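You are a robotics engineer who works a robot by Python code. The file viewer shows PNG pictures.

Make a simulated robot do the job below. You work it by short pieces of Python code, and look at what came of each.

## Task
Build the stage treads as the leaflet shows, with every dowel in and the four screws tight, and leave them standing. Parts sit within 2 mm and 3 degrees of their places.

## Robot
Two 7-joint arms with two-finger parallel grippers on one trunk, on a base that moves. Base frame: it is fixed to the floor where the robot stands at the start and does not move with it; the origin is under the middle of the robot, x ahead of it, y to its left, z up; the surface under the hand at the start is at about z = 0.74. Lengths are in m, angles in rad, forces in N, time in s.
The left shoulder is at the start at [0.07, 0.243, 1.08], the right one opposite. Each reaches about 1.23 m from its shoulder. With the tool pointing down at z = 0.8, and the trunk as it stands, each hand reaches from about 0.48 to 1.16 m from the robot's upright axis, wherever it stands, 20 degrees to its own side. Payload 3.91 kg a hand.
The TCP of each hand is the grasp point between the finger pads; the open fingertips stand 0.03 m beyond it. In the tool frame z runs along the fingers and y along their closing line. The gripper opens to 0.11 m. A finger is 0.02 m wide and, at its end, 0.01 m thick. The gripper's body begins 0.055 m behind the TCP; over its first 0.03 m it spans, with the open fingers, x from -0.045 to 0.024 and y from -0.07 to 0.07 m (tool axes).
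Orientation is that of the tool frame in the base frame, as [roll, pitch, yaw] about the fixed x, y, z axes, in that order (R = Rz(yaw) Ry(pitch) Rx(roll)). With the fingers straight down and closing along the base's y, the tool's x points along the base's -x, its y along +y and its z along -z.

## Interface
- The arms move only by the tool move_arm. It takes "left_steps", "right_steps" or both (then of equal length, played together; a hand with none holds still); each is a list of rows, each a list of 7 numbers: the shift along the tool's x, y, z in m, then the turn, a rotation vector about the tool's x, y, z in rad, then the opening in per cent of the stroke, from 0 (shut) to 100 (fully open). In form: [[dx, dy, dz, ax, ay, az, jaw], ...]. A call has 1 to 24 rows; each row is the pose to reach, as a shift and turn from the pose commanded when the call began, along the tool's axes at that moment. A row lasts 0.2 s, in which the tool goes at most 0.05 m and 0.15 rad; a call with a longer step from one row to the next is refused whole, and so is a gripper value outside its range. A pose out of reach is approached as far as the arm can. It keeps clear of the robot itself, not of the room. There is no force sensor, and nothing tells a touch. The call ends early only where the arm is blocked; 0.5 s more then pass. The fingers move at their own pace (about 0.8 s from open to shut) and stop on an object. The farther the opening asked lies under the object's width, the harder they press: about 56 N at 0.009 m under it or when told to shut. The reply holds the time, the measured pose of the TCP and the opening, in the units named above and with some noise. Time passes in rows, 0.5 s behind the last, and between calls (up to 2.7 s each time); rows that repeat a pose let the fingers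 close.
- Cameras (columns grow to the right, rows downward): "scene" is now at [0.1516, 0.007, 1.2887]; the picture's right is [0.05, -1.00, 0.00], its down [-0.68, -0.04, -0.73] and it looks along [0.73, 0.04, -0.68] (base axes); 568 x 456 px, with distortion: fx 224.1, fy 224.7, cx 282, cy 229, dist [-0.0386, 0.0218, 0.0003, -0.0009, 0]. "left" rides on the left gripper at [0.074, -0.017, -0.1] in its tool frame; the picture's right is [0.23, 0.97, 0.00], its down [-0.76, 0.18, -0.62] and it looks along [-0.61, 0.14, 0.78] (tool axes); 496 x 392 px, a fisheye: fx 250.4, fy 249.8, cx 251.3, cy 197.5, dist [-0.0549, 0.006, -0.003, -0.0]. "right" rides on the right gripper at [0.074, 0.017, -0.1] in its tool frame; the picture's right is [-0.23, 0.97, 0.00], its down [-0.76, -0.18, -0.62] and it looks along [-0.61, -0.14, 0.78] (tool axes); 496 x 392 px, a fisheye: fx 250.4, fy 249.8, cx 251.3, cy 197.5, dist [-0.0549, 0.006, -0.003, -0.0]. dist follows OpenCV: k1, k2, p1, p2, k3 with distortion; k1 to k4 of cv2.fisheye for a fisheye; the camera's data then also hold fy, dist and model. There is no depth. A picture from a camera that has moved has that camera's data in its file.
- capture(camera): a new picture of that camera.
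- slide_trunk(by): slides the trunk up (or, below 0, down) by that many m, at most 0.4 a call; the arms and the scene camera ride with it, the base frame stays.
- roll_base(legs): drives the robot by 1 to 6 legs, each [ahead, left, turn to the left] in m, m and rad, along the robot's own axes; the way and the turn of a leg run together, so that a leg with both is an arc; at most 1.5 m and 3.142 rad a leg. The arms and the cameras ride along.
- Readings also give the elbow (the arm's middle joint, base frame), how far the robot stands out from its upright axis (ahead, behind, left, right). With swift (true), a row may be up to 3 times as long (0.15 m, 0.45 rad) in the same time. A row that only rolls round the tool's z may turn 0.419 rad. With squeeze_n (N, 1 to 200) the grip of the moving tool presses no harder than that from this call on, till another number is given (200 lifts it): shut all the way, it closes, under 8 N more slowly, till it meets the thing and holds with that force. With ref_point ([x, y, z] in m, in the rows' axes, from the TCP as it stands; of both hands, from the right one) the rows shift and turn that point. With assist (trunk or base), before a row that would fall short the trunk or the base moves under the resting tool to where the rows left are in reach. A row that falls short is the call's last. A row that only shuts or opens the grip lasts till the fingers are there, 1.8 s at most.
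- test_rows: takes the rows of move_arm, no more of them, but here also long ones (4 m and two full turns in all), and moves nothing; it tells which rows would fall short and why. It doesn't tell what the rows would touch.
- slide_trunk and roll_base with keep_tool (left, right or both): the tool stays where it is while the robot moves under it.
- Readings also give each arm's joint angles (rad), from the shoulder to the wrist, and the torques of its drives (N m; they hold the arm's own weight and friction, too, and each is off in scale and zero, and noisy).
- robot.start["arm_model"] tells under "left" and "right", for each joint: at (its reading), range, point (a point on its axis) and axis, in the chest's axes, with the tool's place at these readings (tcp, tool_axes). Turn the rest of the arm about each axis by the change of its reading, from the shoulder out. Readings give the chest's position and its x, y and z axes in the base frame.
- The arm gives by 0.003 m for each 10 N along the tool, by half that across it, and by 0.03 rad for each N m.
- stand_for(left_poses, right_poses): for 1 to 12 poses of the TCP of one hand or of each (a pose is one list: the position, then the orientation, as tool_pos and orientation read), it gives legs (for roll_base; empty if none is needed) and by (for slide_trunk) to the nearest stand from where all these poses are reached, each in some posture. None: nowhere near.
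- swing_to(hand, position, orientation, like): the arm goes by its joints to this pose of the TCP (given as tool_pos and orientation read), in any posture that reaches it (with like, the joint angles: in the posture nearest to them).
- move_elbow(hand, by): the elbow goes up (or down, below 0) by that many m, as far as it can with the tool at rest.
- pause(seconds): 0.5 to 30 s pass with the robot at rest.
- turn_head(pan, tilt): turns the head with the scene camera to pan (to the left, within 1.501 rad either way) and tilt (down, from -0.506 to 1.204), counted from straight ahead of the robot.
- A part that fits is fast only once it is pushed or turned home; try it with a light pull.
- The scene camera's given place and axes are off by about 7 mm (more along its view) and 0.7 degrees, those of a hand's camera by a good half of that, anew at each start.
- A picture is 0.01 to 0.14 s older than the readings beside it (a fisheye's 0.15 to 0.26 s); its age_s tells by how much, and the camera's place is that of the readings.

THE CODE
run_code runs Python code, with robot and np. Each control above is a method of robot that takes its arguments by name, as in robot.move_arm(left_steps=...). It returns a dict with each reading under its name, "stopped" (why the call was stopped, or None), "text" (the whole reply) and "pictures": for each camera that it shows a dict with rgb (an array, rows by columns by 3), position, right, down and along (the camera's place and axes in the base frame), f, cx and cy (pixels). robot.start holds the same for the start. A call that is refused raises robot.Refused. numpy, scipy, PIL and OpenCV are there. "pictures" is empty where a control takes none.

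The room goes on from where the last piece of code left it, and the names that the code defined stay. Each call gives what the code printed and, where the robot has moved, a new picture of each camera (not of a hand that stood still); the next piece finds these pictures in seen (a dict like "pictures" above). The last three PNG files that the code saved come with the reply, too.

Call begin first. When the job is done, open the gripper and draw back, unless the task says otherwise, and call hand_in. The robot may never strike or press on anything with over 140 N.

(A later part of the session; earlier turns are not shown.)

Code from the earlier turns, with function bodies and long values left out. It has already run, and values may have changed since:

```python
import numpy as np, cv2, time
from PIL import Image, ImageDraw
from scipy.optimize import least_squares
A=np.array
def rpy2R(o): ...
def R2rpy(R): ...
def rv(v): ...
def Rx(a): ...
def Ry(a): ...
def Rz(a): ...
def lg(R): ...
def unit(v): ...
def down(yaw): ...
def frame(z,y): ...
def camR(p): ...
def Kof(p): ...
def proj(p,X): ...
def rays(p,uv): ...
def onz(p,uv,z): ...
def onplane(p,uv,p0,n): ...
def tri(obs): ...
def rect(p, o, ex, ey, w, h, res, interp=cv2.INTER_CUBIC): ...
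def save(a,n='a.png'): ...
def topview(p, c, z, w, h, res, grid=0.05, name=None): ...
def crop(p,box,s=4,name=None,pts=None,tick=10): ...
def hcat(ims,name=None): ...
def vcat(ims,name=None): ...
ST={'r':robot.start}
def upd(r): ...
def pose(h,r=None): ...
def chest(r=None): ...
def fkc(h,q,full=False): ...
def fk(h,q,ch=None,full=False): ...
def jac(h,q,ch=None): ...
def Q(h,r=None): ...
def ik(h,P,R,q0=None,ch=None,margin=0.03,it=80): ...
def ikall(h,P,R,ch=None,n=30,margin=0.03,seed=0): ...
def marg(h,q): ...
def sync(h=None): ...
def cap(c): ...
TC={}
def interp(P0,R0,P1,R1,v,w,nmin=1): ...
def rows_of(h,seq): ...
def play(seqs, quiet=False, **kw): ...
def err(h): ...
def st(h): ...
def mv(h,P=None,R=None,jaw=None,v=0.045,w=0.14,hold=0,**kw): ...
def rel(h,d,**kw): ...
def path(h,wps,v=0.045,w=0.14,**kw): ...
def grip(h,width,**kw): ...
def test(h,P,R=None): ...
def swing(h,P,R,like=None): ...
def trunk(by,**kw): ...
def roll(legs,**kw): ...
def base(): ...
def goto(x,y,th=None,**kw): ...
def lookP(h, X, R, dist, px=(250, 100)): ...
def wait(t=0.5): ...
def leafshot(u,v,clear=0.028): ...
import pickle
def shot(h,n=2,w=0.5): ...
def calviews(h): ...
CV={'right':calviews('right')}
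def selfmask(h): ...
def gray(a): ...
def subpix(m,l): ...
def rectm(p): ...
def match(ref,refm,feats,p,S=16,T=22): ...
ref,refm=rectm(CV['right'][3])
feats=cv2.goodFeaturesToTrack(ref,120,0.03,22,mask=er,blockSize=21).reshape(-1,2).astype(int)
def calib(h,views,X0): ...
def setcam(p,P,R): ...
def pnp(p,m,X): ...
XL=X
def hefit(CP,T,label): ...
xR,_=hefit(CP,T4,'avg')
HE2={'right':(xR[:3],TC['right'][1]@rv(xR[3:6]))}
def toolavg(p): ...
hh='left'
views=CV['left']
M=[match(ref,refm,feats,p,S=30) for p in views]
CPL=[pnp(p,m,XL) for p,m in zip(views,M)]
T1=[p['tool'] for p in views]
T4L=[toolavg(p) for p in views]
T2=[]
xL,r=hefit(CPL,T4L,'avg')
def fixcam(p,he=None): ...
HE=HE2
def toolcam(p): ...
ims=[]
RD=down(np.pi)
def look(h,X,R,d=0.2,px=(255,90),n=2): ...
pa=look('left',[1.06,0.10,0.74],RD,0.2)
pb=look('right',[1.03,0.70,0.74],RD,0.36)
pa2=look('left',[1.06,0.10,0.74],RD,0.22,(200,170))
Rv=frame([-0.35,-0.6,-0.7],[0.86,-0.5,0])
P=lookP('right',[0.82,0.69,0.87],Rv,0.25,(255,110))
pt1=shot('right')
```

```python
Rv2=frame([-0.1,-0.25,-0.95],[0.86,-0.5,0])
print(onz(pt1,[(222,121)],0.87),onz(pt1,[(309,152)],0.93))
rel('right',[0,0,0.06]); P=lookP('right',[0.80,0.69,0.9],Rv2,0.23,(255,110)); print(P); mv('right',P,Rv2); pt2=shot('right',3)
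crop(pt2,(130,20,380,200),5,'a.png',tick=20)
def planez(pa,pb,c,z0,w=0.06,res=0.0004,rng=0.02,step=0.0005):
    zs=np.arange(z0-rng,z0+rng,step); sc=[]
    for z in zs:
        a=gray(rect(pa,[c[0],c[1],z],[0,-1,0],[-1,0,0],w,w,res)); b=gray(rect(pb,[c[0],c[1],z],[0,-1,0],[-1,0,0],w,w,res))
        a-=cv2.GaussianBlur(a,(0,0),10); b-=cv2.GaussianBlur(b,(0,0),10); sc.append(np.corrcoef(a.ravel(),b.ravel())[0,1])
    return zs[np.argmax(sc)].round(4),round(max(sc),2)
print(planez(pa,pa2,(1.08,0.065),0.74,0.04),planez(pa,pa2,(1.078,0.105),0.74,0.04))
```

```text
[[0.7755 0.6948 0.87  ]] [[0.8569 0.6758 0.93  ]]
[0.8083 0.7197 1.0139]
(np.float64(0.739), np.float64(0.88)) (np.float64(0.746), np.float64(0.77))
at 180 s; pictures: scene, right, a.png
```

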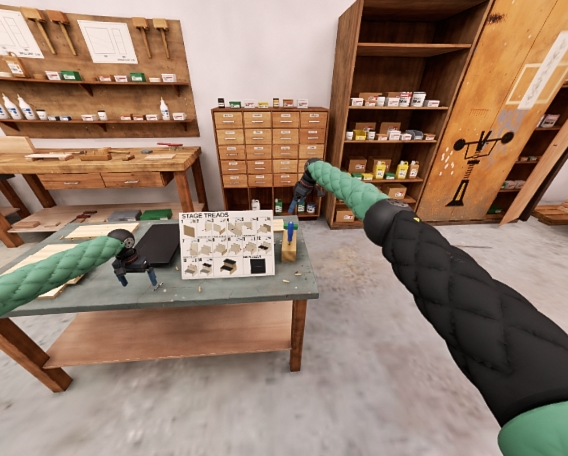

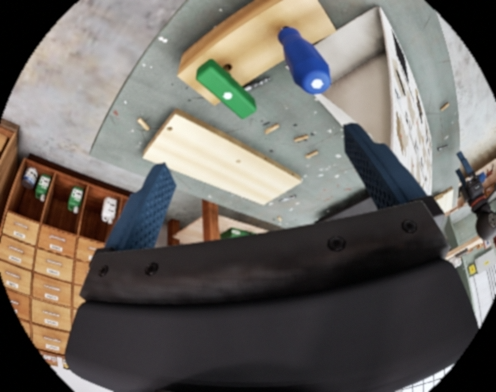

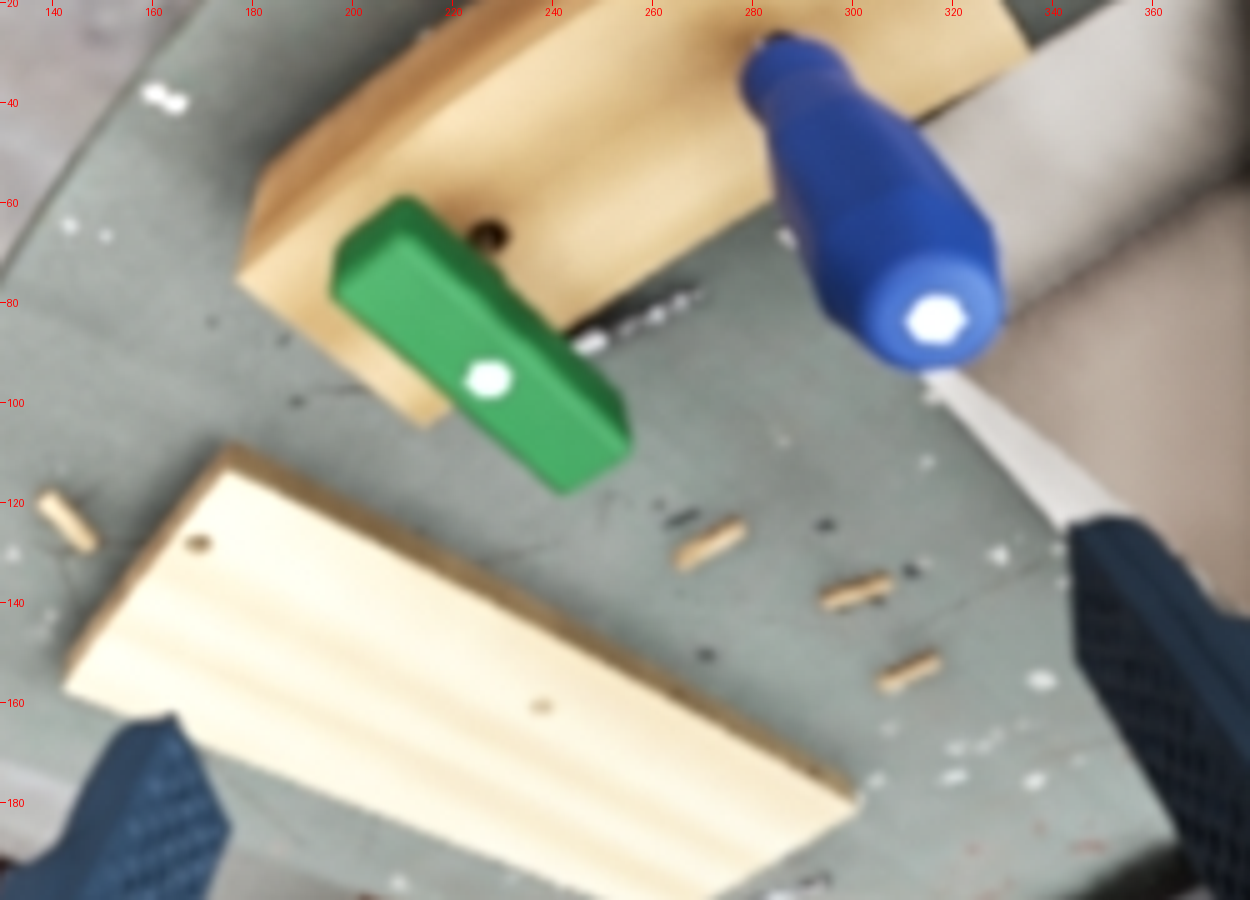

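```python
print(tri([(pt1,(222.4,121.2)),(pt2,(226.8,95))]),tri([(pt1,(218.5,72.3)),(pt2,(226.5,66.3))]),tri([(pt1,(309.5,152.5)),(pt2,(316,83))]))
rel('right',[0.05,0.05,0.08]); 
mv('right',[1.3,0.85,1.1],RD); mv('left',[1.25,0.3,1.1],RD)
goto(1.75,-0.2,np.pi+0.04)
print(pose('left')[0],pose('right')[0])
RD=down(np.pi+0.04)
pu1=look('left',[0.93,-0.42,0.77],RD,0.40,(255,100))
topview(pu1,(0.95,-0.42),0.776,0.6,0.5,0.0005,0.05,'a.png');
```

```text
(array([0.7851, 0.7047, 0.8768]), [array([-0.12,  0.01]), array([ 0.12, -0.01])]) (array([0.7867, 0.7023, 0.8114]), [array([-0.15,  0.02]), array([ 0.14, -0.01])]) (array([0.8669, 0.6986, 0.9371]), [array([-0.18, -0.01]), array([ 0.2 , -0.01])])
base [ 1.7429 -0.2029 -3.104 ]
[ 1.0684 -0.5761  1.0997] [ 1.0935 -0.009   1.0626]
at 195 s; pictures: scene, right, left, a.png
```

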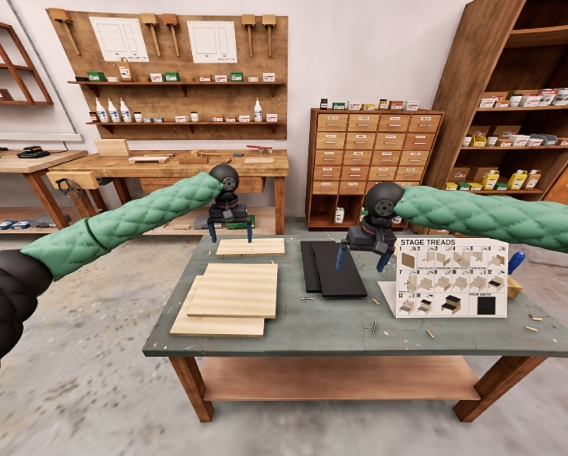

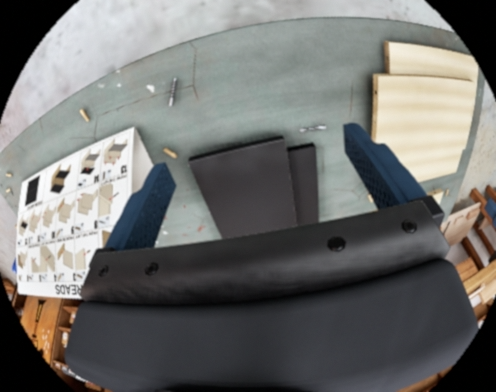

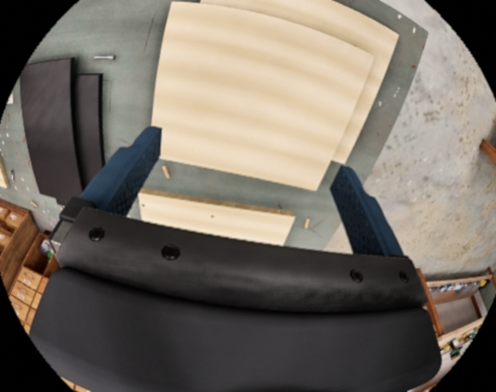

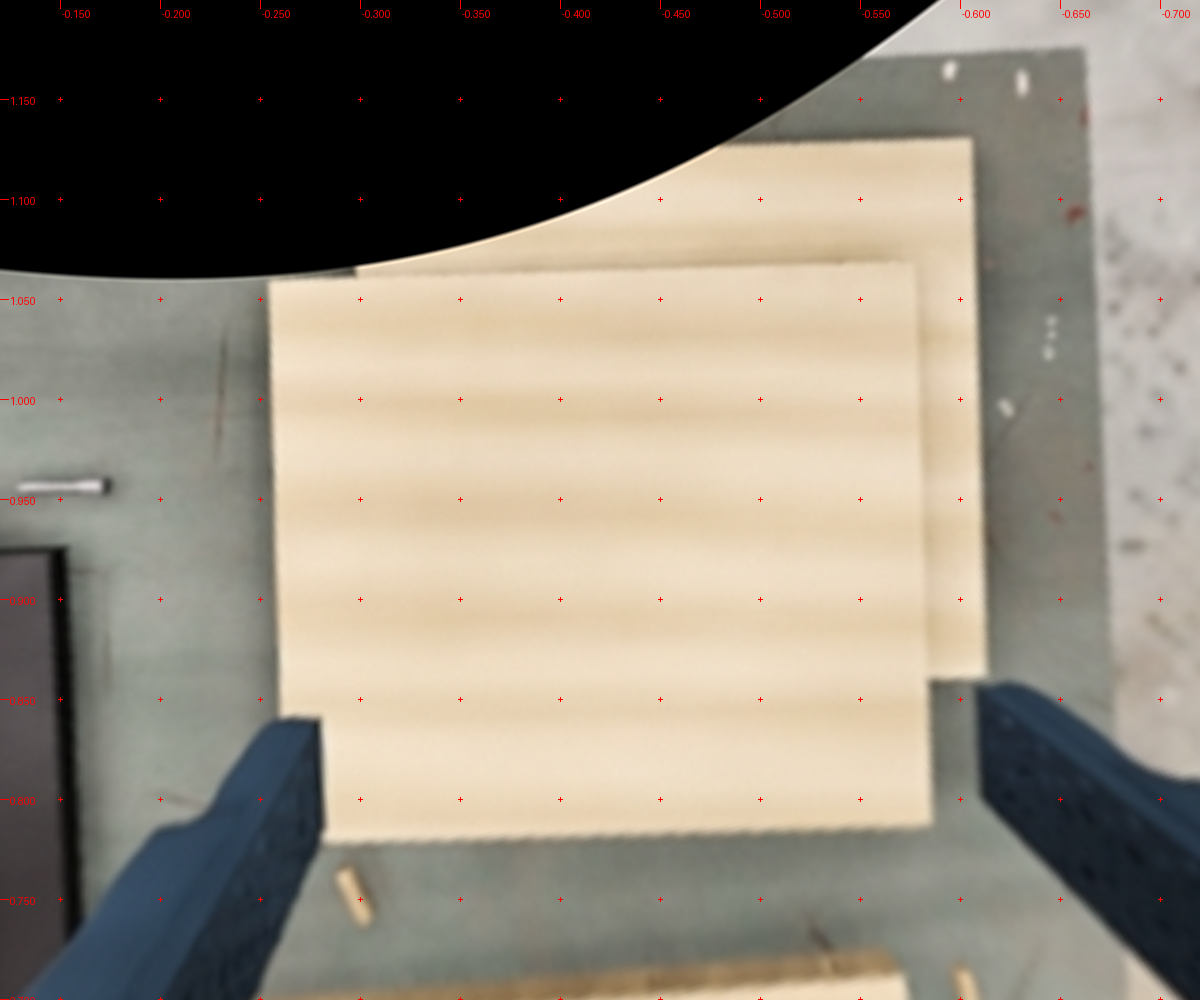

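```python
TA=0.04; TX=A([np.cos(TA),np.sin(TA),0]); TY=A([-np.sin(TA),np.cos(TA),0]); UZ=A([0,0,1.])
# camera looks 38 deg off the tool axis: tool down, camera on the outer side
pu2=look('left',[1.02,-0.59,0.76],down(np.pi/2+0.04),0.22,(255,170))
mv('left',[1.15,-0.6,1.0],RD)
pu3=look('right',[1.0,-0.26,0.76],down(-np.pi/2+0.04),0.22,(245,170))
hcat([crop(pu2,(60,20,440,250),2,tick=20),crop(pu3,(60,20,440,250),2,tick=20)],'a.png');
```

```text
at 205 s; pictures: scene, right, left, a.png
```

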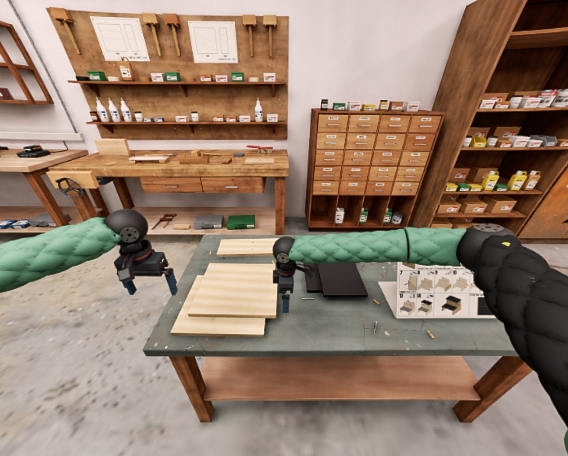

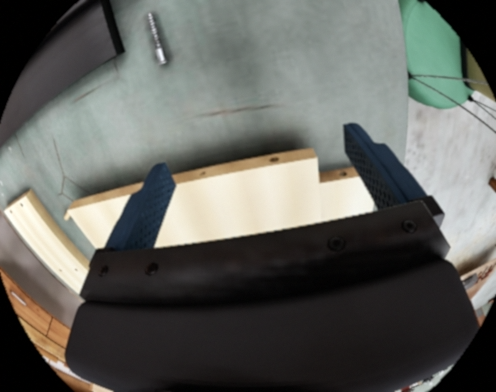

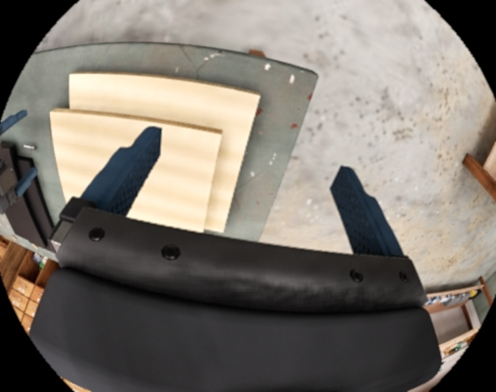

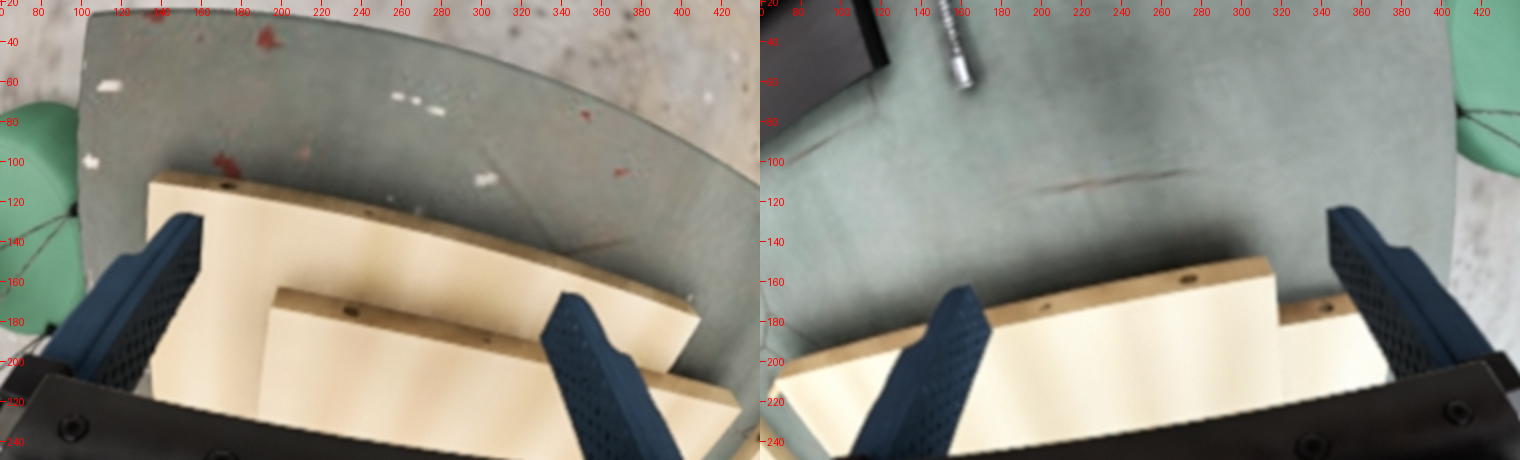

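```python
lib4 = r'''
from scipy.ndimage import map_coordinates
def fingerboxes(p):
    P,R=p['T']; w=p['width']/2; out=[]
    for s in (-1,1):
        out.append((P+R@A([0,s*(w+0.005),0.015]),R,A([0.024,0.015,0.036])))
        out.append((P+R@A([0,s*(w+0.009),-0.03]),R,A([0.028,0.024,0.07])))
    out.append((P+R@A([-0.01,0,-0.07]),R,A([0.074,0.17,0.034])))
    return out
def occluded(o,X,boxes,eps=0.0012):
    d=X-o; L=np.linalg.norm(d,axis=1); d=d/L[:,None]; occ=np.zeros(len(X),bool)
    for c,R,D in boxes:
        ol=(o-c)@R; dl=d@R; dl=np.where(np.abs(dl)<1e-9,1e-9,dl); h=A(D)/2-0.0002
        t1=(-h-ol)/dl; t2=(h-ol)/dl; tn=np.minimum(t1,t2).max(1); tf=np.maximum(t1,t2).min(1)
        occ|=(tn<tf)&(tf>0)&(tn<L-eps)
    return occ
EDG=[(a,s1,s2) for a in range(3) for s1 in (-1,1) for s2 in (-1,1)]
def edgepts(D,step=0.006,skip=()):
    U=[];T=[];I=[]
    for i,(a,s1,s2) in enumerate(EDG):
        if (a,s1,s2) in skip: continue
        o=[k for k in range(3) if k!=a]; n=max(2,int((D[a]-0.008)/step)+1)
        for t in np.linspace(-0.5+0.005/D[a],0.5-0.005/D[a],n):
            u=np.zeros(3); u[a]=t; u[o[0]]=s1/2; u[o[1]]=s2/2; U.append(u); T.append(np.eye(3)[a]); I.append(i)
    return A(U),A(T),A(I)
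def inimg(p,uv,m=4):
    H,W=p['rgb'].shape[:2]; ok=(uv[:,0]>m)&(uv[:,0]<W-1-m)&(uv[:,1]>m)&(uv[:,1]<H-1-m)
    if p['model']=='fisheye': ok&=np.hypot(uv[:,0]-p['cx'],uv[:,1]-p['cy'])<243
    return ok
def findedge(p,uv,nn,rad,thr=3.0):
    if '_f' not in p: p['_f']=cv2.GaussianBlur(p['rgb'].astype(np.float32),(0,0),0.6)
    s=np.arange(-rad-1,rad+1.01,0.25); tt=np.c_[-nn[:,1],nn[:,0]]; prof=0
    for k in (-1.5,0,1.5):
        q=uv[:,None]+s[None,:,None]*nn[:,None]+k*tt[:,None]
        prof=prof+cv2.remap(p['_f'],q[...,0].astype(np.float32),q[...,1].astype(np.float32),cv2.INTER_CUBIC)/3
    g=np.linalg.norm(prof[:,4:]-prof[:,:-4],axis=2)/np.sqrt(3); s=s[2:-2]
    pk=np.zeros_like(g,bool); pk[:,1:-1]=(g[:,1:-1]>=g[:,:-2])&(g[:,1:-1]>g[:,2:])
    sc=np.where(pk&(g>thr),np.sqrt(g)*np.exp(-0.5*(s/(rad*0.7))**2),0); i=sc.argmax(1); ok=sc.max(1)>0; i=np.clip(i,1,len(s)-2); r=np.arange(len(uv))
    a,b,c=g[r,i-1],g[r,i],g[r,i+1]; den=a-2*b+c; off=s[i]+0.25*np.clip((a-c)/(2*np.where(den<-1e-6,den,-1e-6)),-1,1)
    return off,ok,b
def fitboxes(pics,model,x0,sig,occ=(),rads=(8,5,3,2,1.5),skip=(),step=0.006,verbose=True,shift=0.0004,sel=None):
    # model(x)->list of (centre,R,dims); sig: prior sigmas; each picture may shift by ~shift m
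    x0=A(x0,float); sig=A(sig,float); n=len(x0); z=np.r_[x0,np.zeros(3*len(pics))]
    for rad in rads:
        B=model(z[:n]); obs=[]
        for ip,p in enumerate(pics):
            dsh=z[n+3*ip:n+3*ip+3]; oc=list(B)+list(occ)+(fingerboxes(p) if 'T' in p else [])+list(p.get('occ',[]))
            for ib,(c,R,D) in enumerate(B):
                U,T,I=edgepts(D,step,skip); X=c+(U*D)@R.T+dsh; uv=proj(p,X)
                v=inimg(p,uv)&((X-p['position'])@p['along']>0.02)&~occluded(p['position']-dsh,X-dsh,oc)
                if sel is not None: v&=sel(X,ip)
                if not v.any(): continue
                U,T,X,uv=U[v],T[v],X[v],uv[v]; t=proj(p,X+0.001*T@R.T)-uv; t/=np.linalg.norm(t,axis=1)[:,None]+1e-12; nn=np.c_[-t[:,1],t[:,0]]
                off,ok,g=findedge(p,uv,nn,rad)
                if ok.any(): obs.append((ip,ib,U[ok],uv[ok]+off[ok,None]*nn[ok],nn[ok],np.clip(g[ok]/20,0.3,1)))
        def f(z):
            B=model(z[:n]); r=[]
            for ip,ib,U,m,nn,w in obs:
                c,R,D=B[ib]; r.append(w*((proj(pics[ip],c+(U*D)@R.T+z[n+3*ip:n+3*ip+3])-m)*nn).sum(1))
            return np.concatenate(r)
        fs=max(0.3,rad/5)
        def ff(z):
            r=f(z); r=np.sign(r)*fs*np.sqrt(np.log1p((r/fs)**2))
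            return np.r_[r,(z[:n]-x0)/sig,z[n:]/max(shift,1e-7)]
        s=least_squares(ff,z,x_scale=0.001,max_nfev=25); z=s.x
    r=f(z)
    if verbose: print('n',len(r),'med|r| %.2f'%np.median(np.abs(r)),'inl %.2f'%(np.abs(r)<0.7).mean(),'shifts mm',(z[n:]*1000).round(1))
    return z[:n]
def drawboxes(p,boxes,s=3,box=None,name=None,occ=(),pts=None):
    H,W=p['rgb'].shape[:2]; box=box or (0,0,W,260 if p['model']=='fisheye' else H)
    im=crop(p,box,s,tick=20 if s>2 else 50,pts=None if pts is None else proj(p,pts)); d=ImageDraw.Draw(im)
    for c,R,D in boxes:
        U,T,I=edgepts(A(D),0.004); X=c+(U*D)@R.T; v=~occluded(p['position'],X,list(boxes)+list(occ))&((X-p['position'])@p['along']>0.0)
        for q in proj(p,X)[v]:
            u=(q[0]-int(round(box[0]))+.5)*s; w=(q[1]-int(round(box[1]))+.5)*s; d.rectangle([u-.6,w-.6,u+.6,w+.6],fill=(255,0,255))
    if name: im.save(name)
    return im
def blob(p,X,n,rad=0.005,res=0.0002,dark=True,ret=False):
    # centre of a dark round spot near X on the plane with normal n
    n=unit(n); e1=unit(np.cross(n,[0.3,0.5,0.8])); e2=np.cross(n,e1); X=A(X,float)
    for it in range(4):
        g=gray(rect(p,X,e1,e2,rad*4,rad*4,res)); N=g.shape[0]; u,v=np.meshgrid((np.arange(N)-N/2)*res,(np.arange(N)-N/2)*res); rr=np.hypot(u,v)
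        if not dark: g=-g
        bg=np.median(g[(rr>rad*1.25)&(rr<rad*1.6)]); dk=np.percentile(g[rr<rad*1.2],8); w=np.clip((bg-g)/(bg-dk+1e-6)*3-1,0,1)*(rr<rad*1.55)
        X=X+e1*(w*u).sum()/w.sum()+e2*(w*v).sum()/w.sum()
    return (X,2*np.sqrt(w.sum()/np.pi)*res,bg-dk) if ret else X
'''
open('lib4.py','w').write(lib4); exec(lib4)
def mU(x):
    W,H,t,zt=x[6:10]
    return [(A([x[0],x[1],zt+1.5*t]),Rz(x[2]),A([H,W,t])),(A([x[3],x[4],zt+0.5*t]),Rz(x[5]),A([H,W,t]))]
pu4=shot('left')
x=fitboxes([pu1,pu2,pu3,pu4],mU,[0.923,-0.42,0.03,1.0,-0.456,0.03,0.324,0.282,0.018,0.74],[.02,.02,.1,.02,.02,.1,.02,.02,.003,.005]); print(x); xU=x
hcat([drawboxes(pu2,mU(x),2),drawboxes(pu3,mU(x),2)],'a.png');
```

```text
n 805 med|r| 0.09 inl 0.97 shifts mm [-0.  -0.1  0.  -0.2  0.1  0.1 -0.1  0.   0.1  0.3 -0.  -0.2]
[ 0.9238 -0.4195  0.0281  0.9901 -0.4579  0.0279  0.323   0.2821  0.0174  0.7416]
at 206 s; pictures: scene, a.png
```

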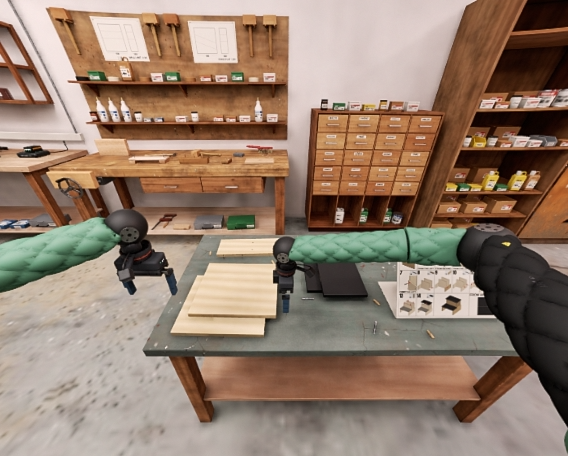

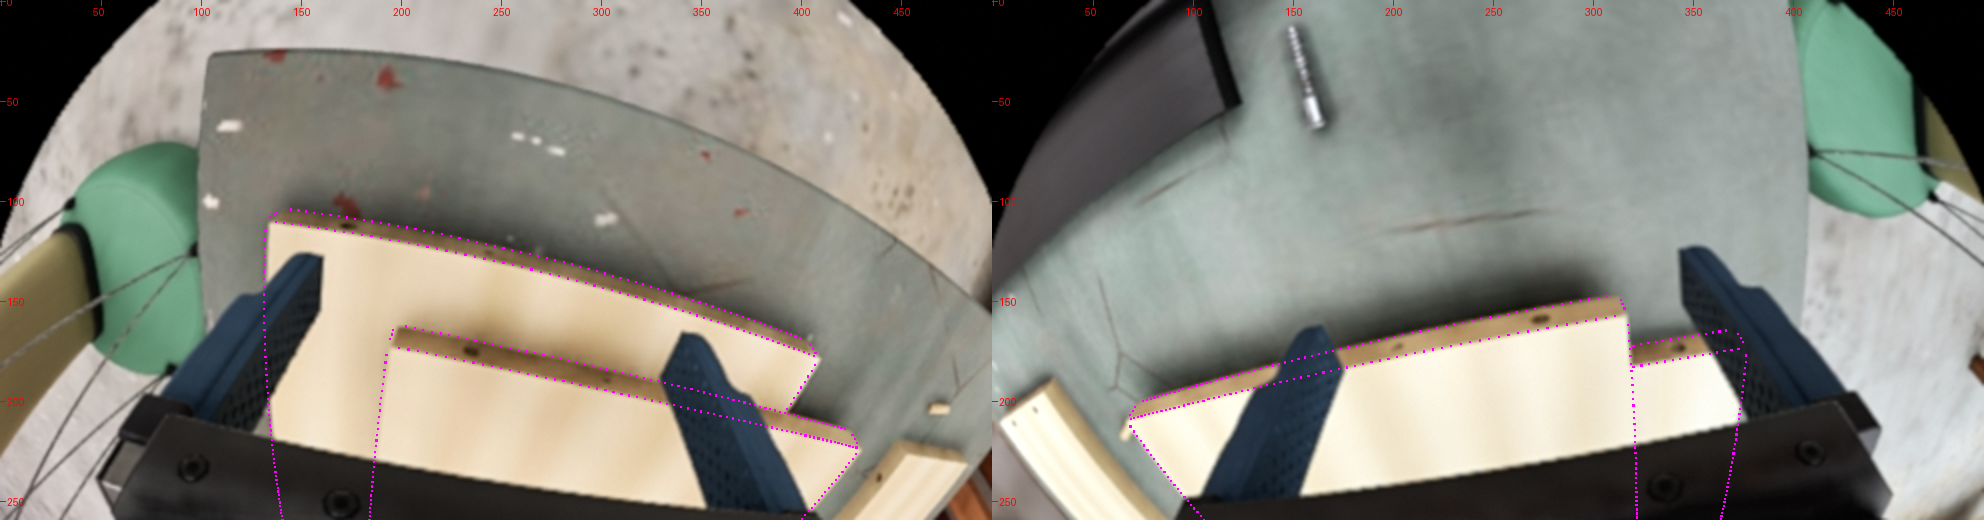

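```python
B=mU(xU)
for p,s,uvs in ((pu2,-1,[(0,(235,175)),(0,(303,189.5)),(1,(173,112)),(1,(244,126))]),(pu3,1,[(0,(273.5,159)),(0,(202.5,172.5)),(1,(343,173.5))])):
    for ib,uv in uvs:
        c,R,D=B[ib]; X=onplane(p,uv,c+R@[0,s*D[1]/2,0],R[:,1])[0]; X,d,k=blob(p,X,R[:,1],0.0045,ret=True); l=(X-c)@R; print(ib,s,'from bottom',round(D[0]/2-l[0],4),'t',l[2].round(4),'dia',round(d,4))
mv('right',[1.0,-0.1,1.0],RD)
ptr1=look('right',[0.78,-0.03,0.76],RD,0.42,(250,110))
ptr2=look('right',[0.92,-0.03,0.76],RD,0.25,(250,170))
ps1=look('left',[0.62,-0.4,0.76],RD,0.3,(250,140))
hcat([topview(ptr1,(0.78,-0.02),0.776,0.36,0.5,0.0007,0.05),topview(ps1,(0.62,-0.41),0.758,0.5,0.3,0.0005,0.05)],'a.png');
```

```text
0 -1 from bottom 0.036 t 0.0003 dia 0.0074
0 -1 from bottom 0.0972 t -0.0034 dia 0.0099
1 -1 from bottom 0.0364 t 0.0008 dia 0.0075
1 -1 from bottom 0.1002 t 0.0023 dia 0.006
0 1 from bottom 0.0353 t 0.0009 dia 0.0074
0 1 from bottom 0.0981 t 0.0009 dia 0.0058
1 1 from bottom 0.0347 t -0.0004 dia 0.0069
at 217 s; pictures: scene, right, left, a.png
```

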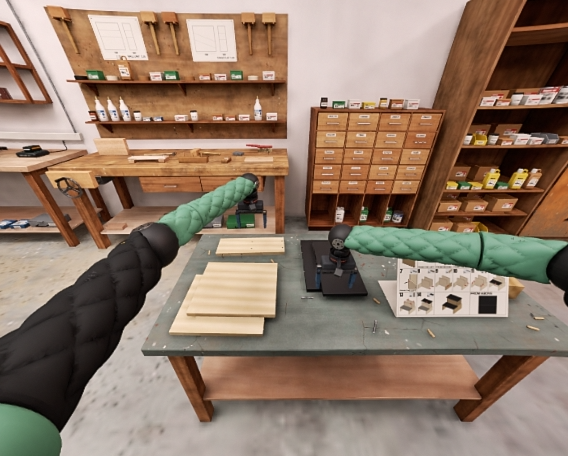

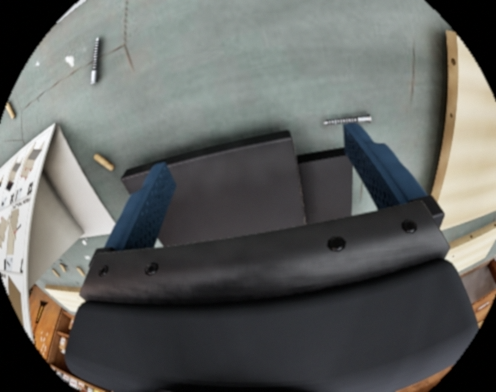

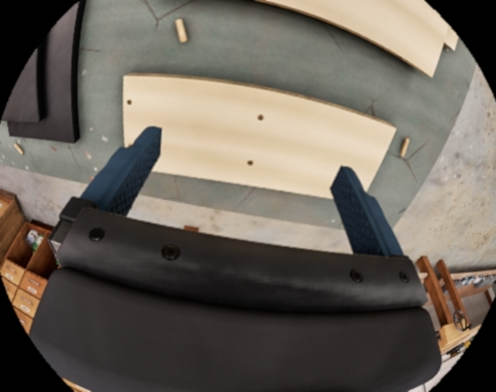

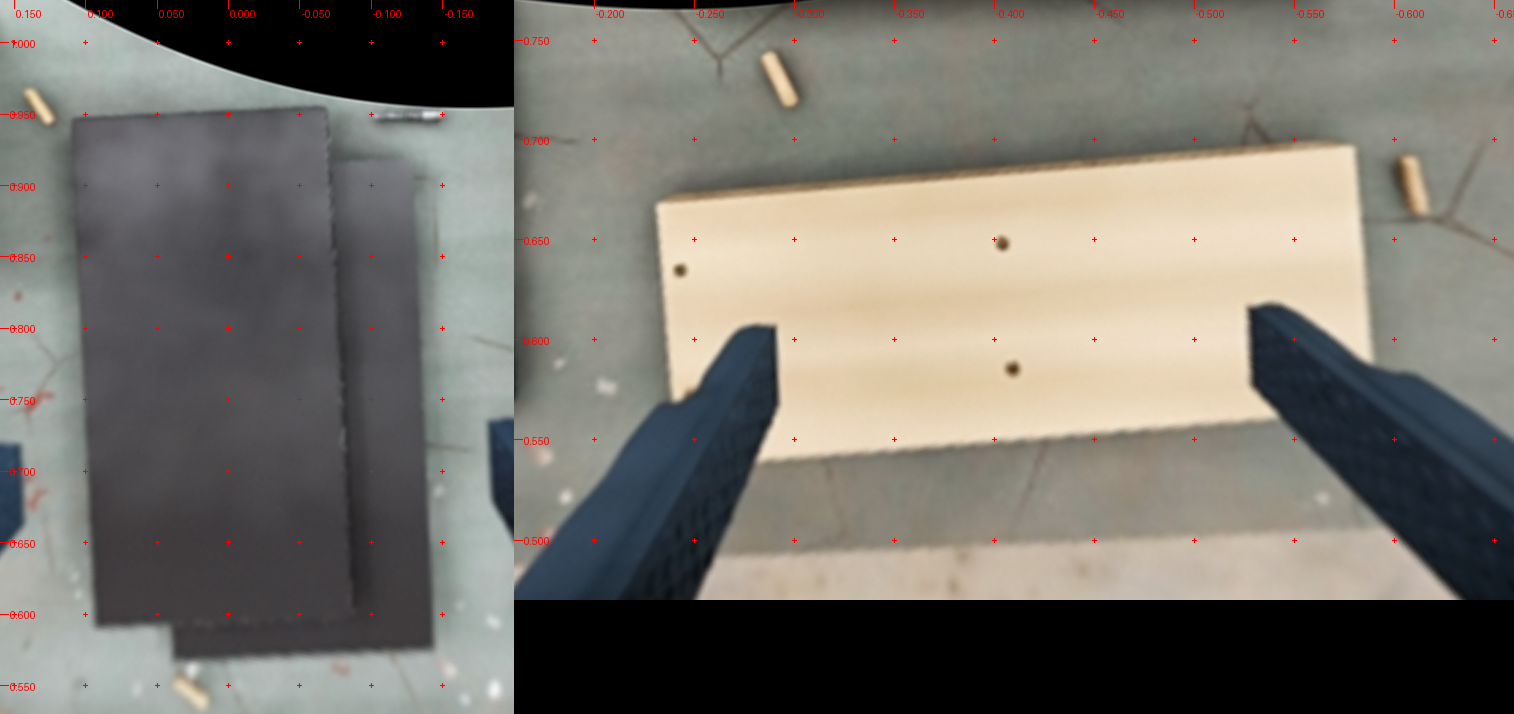

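```python
ps2=look('left',[0.66,-0.42,0.76],RD,0.25,(250,205))
def mS(x): return [(A([x[0],x[1],x[6]+x[5]/2]),Rz(x[2]),A([x[3],x[4],x[5]]))]
xS1=fitboxes([ps1,ps2,pu1],mS,[0.617,-0.41,0.08,0.133,0.35,0.018,0.7405],[.02,.02,.1,.02,.02,.001,.003],occ=mU(xU)); print(xS1)
c,R,D=mS(xS1)[0]
for X in ([0.635,-0.243],[0.648,-0.404],[0.586,-0.409]):
    X,d,k=blob(ps1,[X[0],X[1],c[2]+D[2]/2],UZ,0.0045,ret=True); l=(X-c)@R; print('from bottom',round(l[0]+D[0]/2,4),'from rear',round(D[1]/2-l[1],4),d)
def mT(x):
    return [(A([x[0],x[1],x[11]+1.5*x[10]]),Rz(x[2]),A([x[6],x[7],x[10]])),(A([x[3],x[4],x[11]+.5*x[10]]),Rz(x[5]),A([x[8],x[9],x[10]]))]
xT=fitboxes([ptr1,ptr2,pu3,pu1,ps1],mT,[0.774,0.011,0.045,0.748,-0.048,0.04,0.356,0.178,0.356,0.18,0.018,0.7405],[.02,.02,.1,.02,.02,.1,.02,.02,.02,.02,.003,.003],occ=mU(xU)); print(xT)
im=Image.fromarray(rect(ps2,c+R@[D[0]/2,0,0],-R[:,1],-UZ,0.38,0.04,0.0003))
vcat([drawboxes(ptr1,mT(xT),2),im],'a.png');
```

```text
n 317 med|r| 0.05 inl 0.98 shifts mm [-0.3 -0.1  0.1  0.2  0.  -0.1  0.1  0.  -0.1]
[ 0.6125 -0.4119  0.0833  0.1315  0.3581  0.0174  0.7345]
from bottom 0.1001 from rear 0.0096 0.006288401
from bottom 0.1 from rear 0.1748 0.006557576
from bottom 0.0358 from rear 0.1747 0.0066608223
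n 689 med|r| 0.13 inl 0.94 shifts mm [ 0.2  0.3  0.1 -0.3  0.   0.1  0.  -0.2 -0.  -0.  -0.1 -0.2  0.   0.   0. ]
[ 0.7722  0.0123  0.0469  0.7392 -0.0446  0.0434  0.3582  0.1806  0.3668  0.1918  0.0163  0.742 ]
at 219 s; pictures: scene, left, a.png
```

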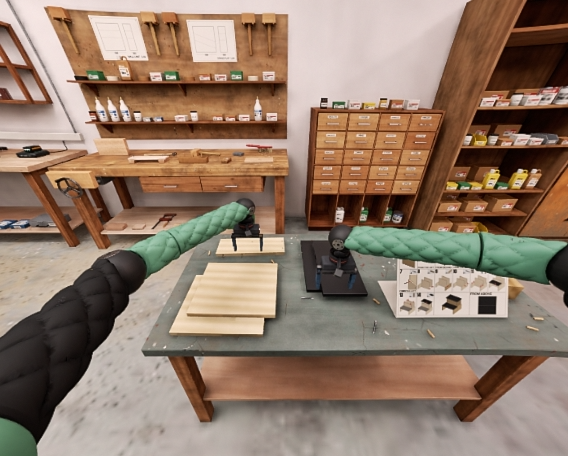

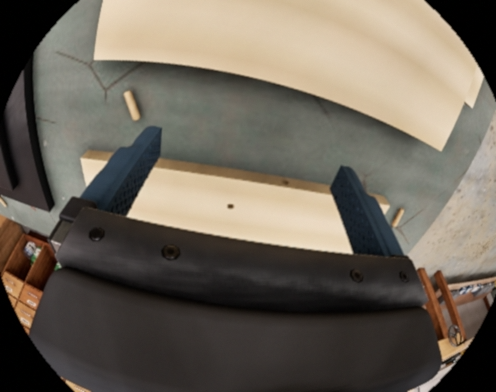

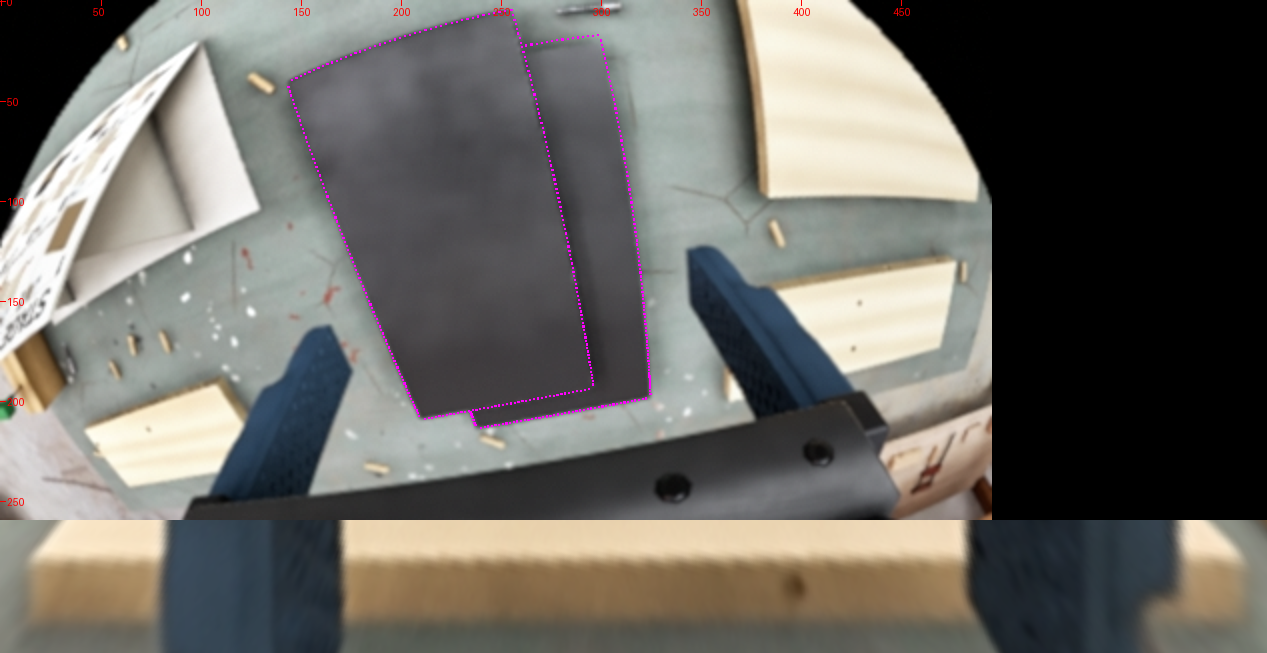

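```python
def mTab(x): return [(A([x[0],x[1],x[5]-x[6]/2]),Rz(x[2]),A([x[3],x[4],x[6]]))]
top=[(2,a,b) for a in (-1,1) for b in (-1,1)]+[(0,-1,-1),(0,1,-1),(1,-1,-1),(1,1,-1)]
xTab=fitboxes([pa,pa2,pb,pu1,pu2,pu4,ps1,ptr1,pt2],mTab,[0.805,0.05,0.037,0.69,1.48,0.7405,0.03],[.03,.03,.02,.05,.05,.0003,.001],occ=mU(xU)+mT(xT)+mS(xS1),rads=(14,8,4,2),skip=top,step=0.02); print(xTab)
c,R,D=mTab(xTab)[0]; print([ (c+R@[a*D[0]/2,b*D[1]/2,0]).round(3) for a in (-1,1) for b in (-1,1)])
mv('left',[1.15,-0.42,1.05],RD); mv('right',[1.15,-0.02,1.05],RD)
print(ST['r']['stands out'],ST['r']['left_elbow'],ST['r']['right_elbow'])
upd(robot.turn_head(pan=1.1,tilt=0.55)); p=cap('scene')
hcat([drawboxes(pu4,mTab(xTab),1),drawboxes(ps1,mTab(xTab),1),topview(p,(1.0,-1.6),0,3,3,0.005,0.5)],'a.png');
```

```text
n 285 med|r| 0.26 inl 0.84 shifts mm [-0.1 -0.  -0.  -0.2 -0.   0.   0.2 -0.1 -0.  -0.   0.2 -0.2  0.  -0.3  0.1  0.2  0.1 -0.  -0.   0.1 -0.1  0.  -0.   0.  -0.1  0.1 -0.1]
[0.8114 0.0447 0.0445 0.6986 1.5015 0.7403 0.03  ]
[array([ 0.496, -0.721,  0.725]), array([0.429, 0.779, 0.725]), array([ 1.194, -0.69 ,  0.725]), array([1.127, 0.81 , 0.725])]
[0.66, 0.27, 0.74, 0.753] [1.3564, -0.8662, 1.1388] [1.3203, 0.4583, 1.2491]
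at 227 s; pictures: scene, right, left, a.png
```

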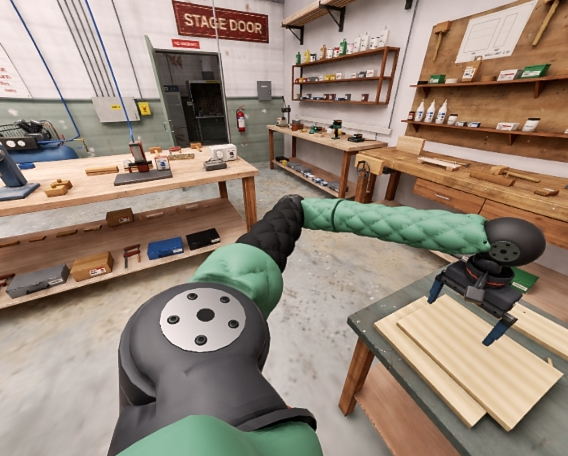

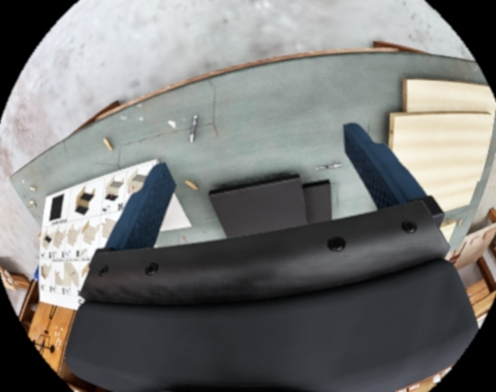

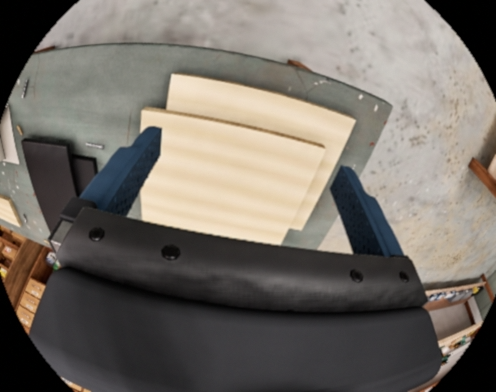

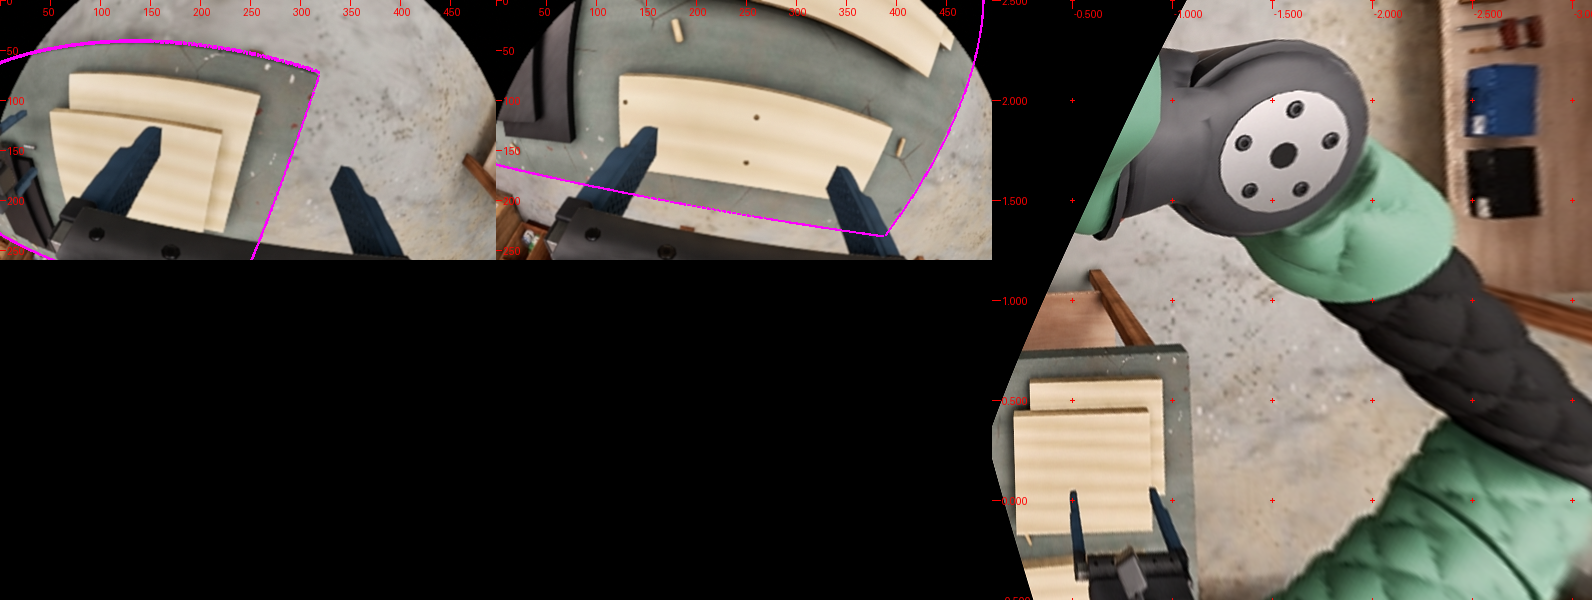

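```python
TA=0.0445; TO=A([0.8114,0.0447,0.7405]); RT=Rz(TA); TX,TY,UZ=RT.T
def W(u,v,z=0): return TO+RT@A([u,v,z])
def uvz(X): return (A(X)-TO)@RT
def Fr(z,y): return RT@frame(z,y)
def Dn(yaw): return down(yaw+TA)
def gotoT(u,v,th=None,**kw):
    X=W(u,v); goto(X[0],X[1],None if th is None else th+TA,**kw)
def tview(p,u,v,z,w,h,res,grid=0.05,name=None):
    # seen from the right end: right = +u, up = +v
    im=Image.fromarray(rect(p,W(u,v,z),TX,-TY,w,h,res)); d=ImageDraw.Draw(im); nx,ny=im.size
    us=np.arange(np.ceil((u-w/2)/grid),np.floor((u+w/2)/grid)+1)*grid; vs=np.arange(np.ceil((v-h/2)/grid),np.floor((v+h/2)/grid)+1)*grid
    for a in us:
        x=nx/2+(a-u)/res; d.text((x-10,2),'%.3g'%a,fill=(255,0,0))
        for b in vs:
            y=ny/2-(b-v)/res; d.line([x-2,y,x+2,y],fill=(255,0,0)); d.line([x,y-2,x,y+2],fill=(255,0,0))
    for b in vs: d.text((2,ny/2-(b-v)/res-5),'%.3g'%b,fill=(255,0,0))
    if name: im.save(name)
    return im
upd(robot.turn_head(pan=0,tilt=0.7))
goto(1.77,-0.75,3*np.pi/4); goto(1.45,-1.25,np.pi/2+TA); gotoT(0,-1.22,np.pi/2)
for n,b in (('U',mU(xU)),('S1',mS(xS1)),('T',mT(xT))):
    for c,R,D in b: print(n,uvz(c),lg(RT.T@R)[2].round(3),D)
print(uvz(pose('left')[0]),uvz(pose('right')[0]))
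```

```text
base [ 1.7702 -0.7518  2.344 ]
base [ 1.4477 -1.2481  1.632 ]
base [ 0.8733 -1.1762  1.614 ]
U [ 0.0916 -0.4687  0.0273] -0.016 [0.2821 0.323  0.0174]
U [ 0.1562 -0.51    0.0099] -0.017 [0.2821 0.323  0.0174]
S1 [-0.2191 -0.4473  0.0028] 0.039 [0.1315 0.3581 0.0174]
T [-0.0406 -0.0306  0.0261] 0.002 [0.3582 0.1806 0.0163]
T [-0.0761 -0.086   0.0097] -0.001 [0.3668 0.1918 0.0163]
[-0.1889 -0.6156  0.3104] [ 0.2122 -0.6346  0.3079]
at 243 s; pictures: scene, right, left
```

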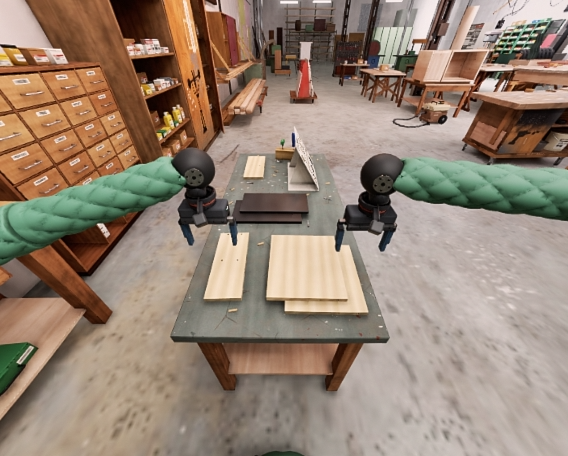

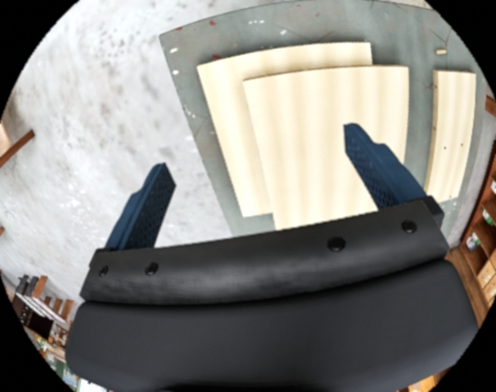

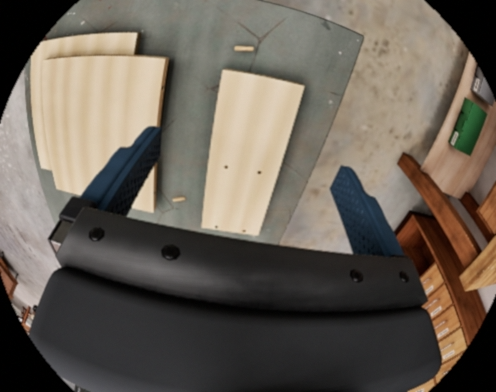

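```python
a1=shot('left'); a2=shot('right'); st('left'); st('right')
a3=look('left',W(-0.05,-0.47,0.027),Dn(0),0.24,(250,195)); st('left')
mv('left',W(-0.3,-0.55,0.25),Dn(np.pi/2))
a4=look('right',W(-0.155,-0.52,0.01),Dn(np.pi),0.22,(250,195)); st('right')
xU=fitboxes([a1,a2,a3,pu1,pu2,pu3],mU,xU,[.02,.02,.1,.02,.02,.1,.02,.02,.003,.005]); print(xU)
xS1=fitboxes([a1,a2,a4,ps1,ps2],mS,xS1,[.02,.02,.1,.02,.02,.001,.003],occ=mU(xU)); print(xS1)
c,R,D=mU(xU)[0]; i1=rect(a3,c-R[:,0]*D[0]/2,-R[:,1],-UZ,0.38,0.04,0.0003)
c,R,D=mS(xS1)[0]; i2=rect(a4,c+R[:,0]*D[0]/2,-R[:,1],-UZ,0.38,0.04,0.0003)
vcat([i1,i2],'a.png');
```

```text
left P [ 0.6503 -0.5795  1.0519] err mm [ 0.2 -0.8  1. ] deg [0. 0. 0.] w 0.1101 q [ 1.27  0.92 -1.19  2.23  1.5  -1.79  1.27]
right P [ 1.0526 -0.58    1.0477] err mm [ 1.  -0.2 -0.7] deg [ 0.17  0.12 -0.  ] w 0.1098 q [ 1.63  0.99 -1.61  2.27  1.6  -1.56  1.28]
left P [ 0.7135 -0.4431  0.8546] err mm [ 0.3  1.5 -0.7] deg [-0.1   0.22  0.35] w 0.1101 q [ 1.2   0.7  -1.43  1.83  1.26 -1.55 -0.45]
right P [ 0.7387 -0.4955  0.8218] err mm [ 0.2 -0.7 -1.6] deg [0.09 0.06 0.09] w 0.1098 q [ 1.41  0.32 -1.78  1.74  1.36 -1.34 -0.1 ]
n 1173 med|r| 0.14 inl 0.97 shifts mm [-0.2  0.2 -0.2 -0.2 -0.4  0.1 -0.  -0.  -0.   0.6 -0.1 -0.2 -0.3  0.3  0.2  0.1  0.  -0. ]
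[ 0.923  -0.4197  0.0282  0.9891 -0.4578  0.0277  0.3235  0.2822  0.0177  0.7413]
n 610 med|r| 0.16 inl 0.94 shifts mm [-0.4  0.1  0.1 -0.6  0.   0.6  0.3  0.  -0.2  0.4 -0.1 -0.2  0.2 -0.  -0.2]
[ 0.6164 -0.4104  0.0823  0.1328  0.3489  0.0174  0.7416]
at 256 s; pictures: scene, right, left, a.png
```

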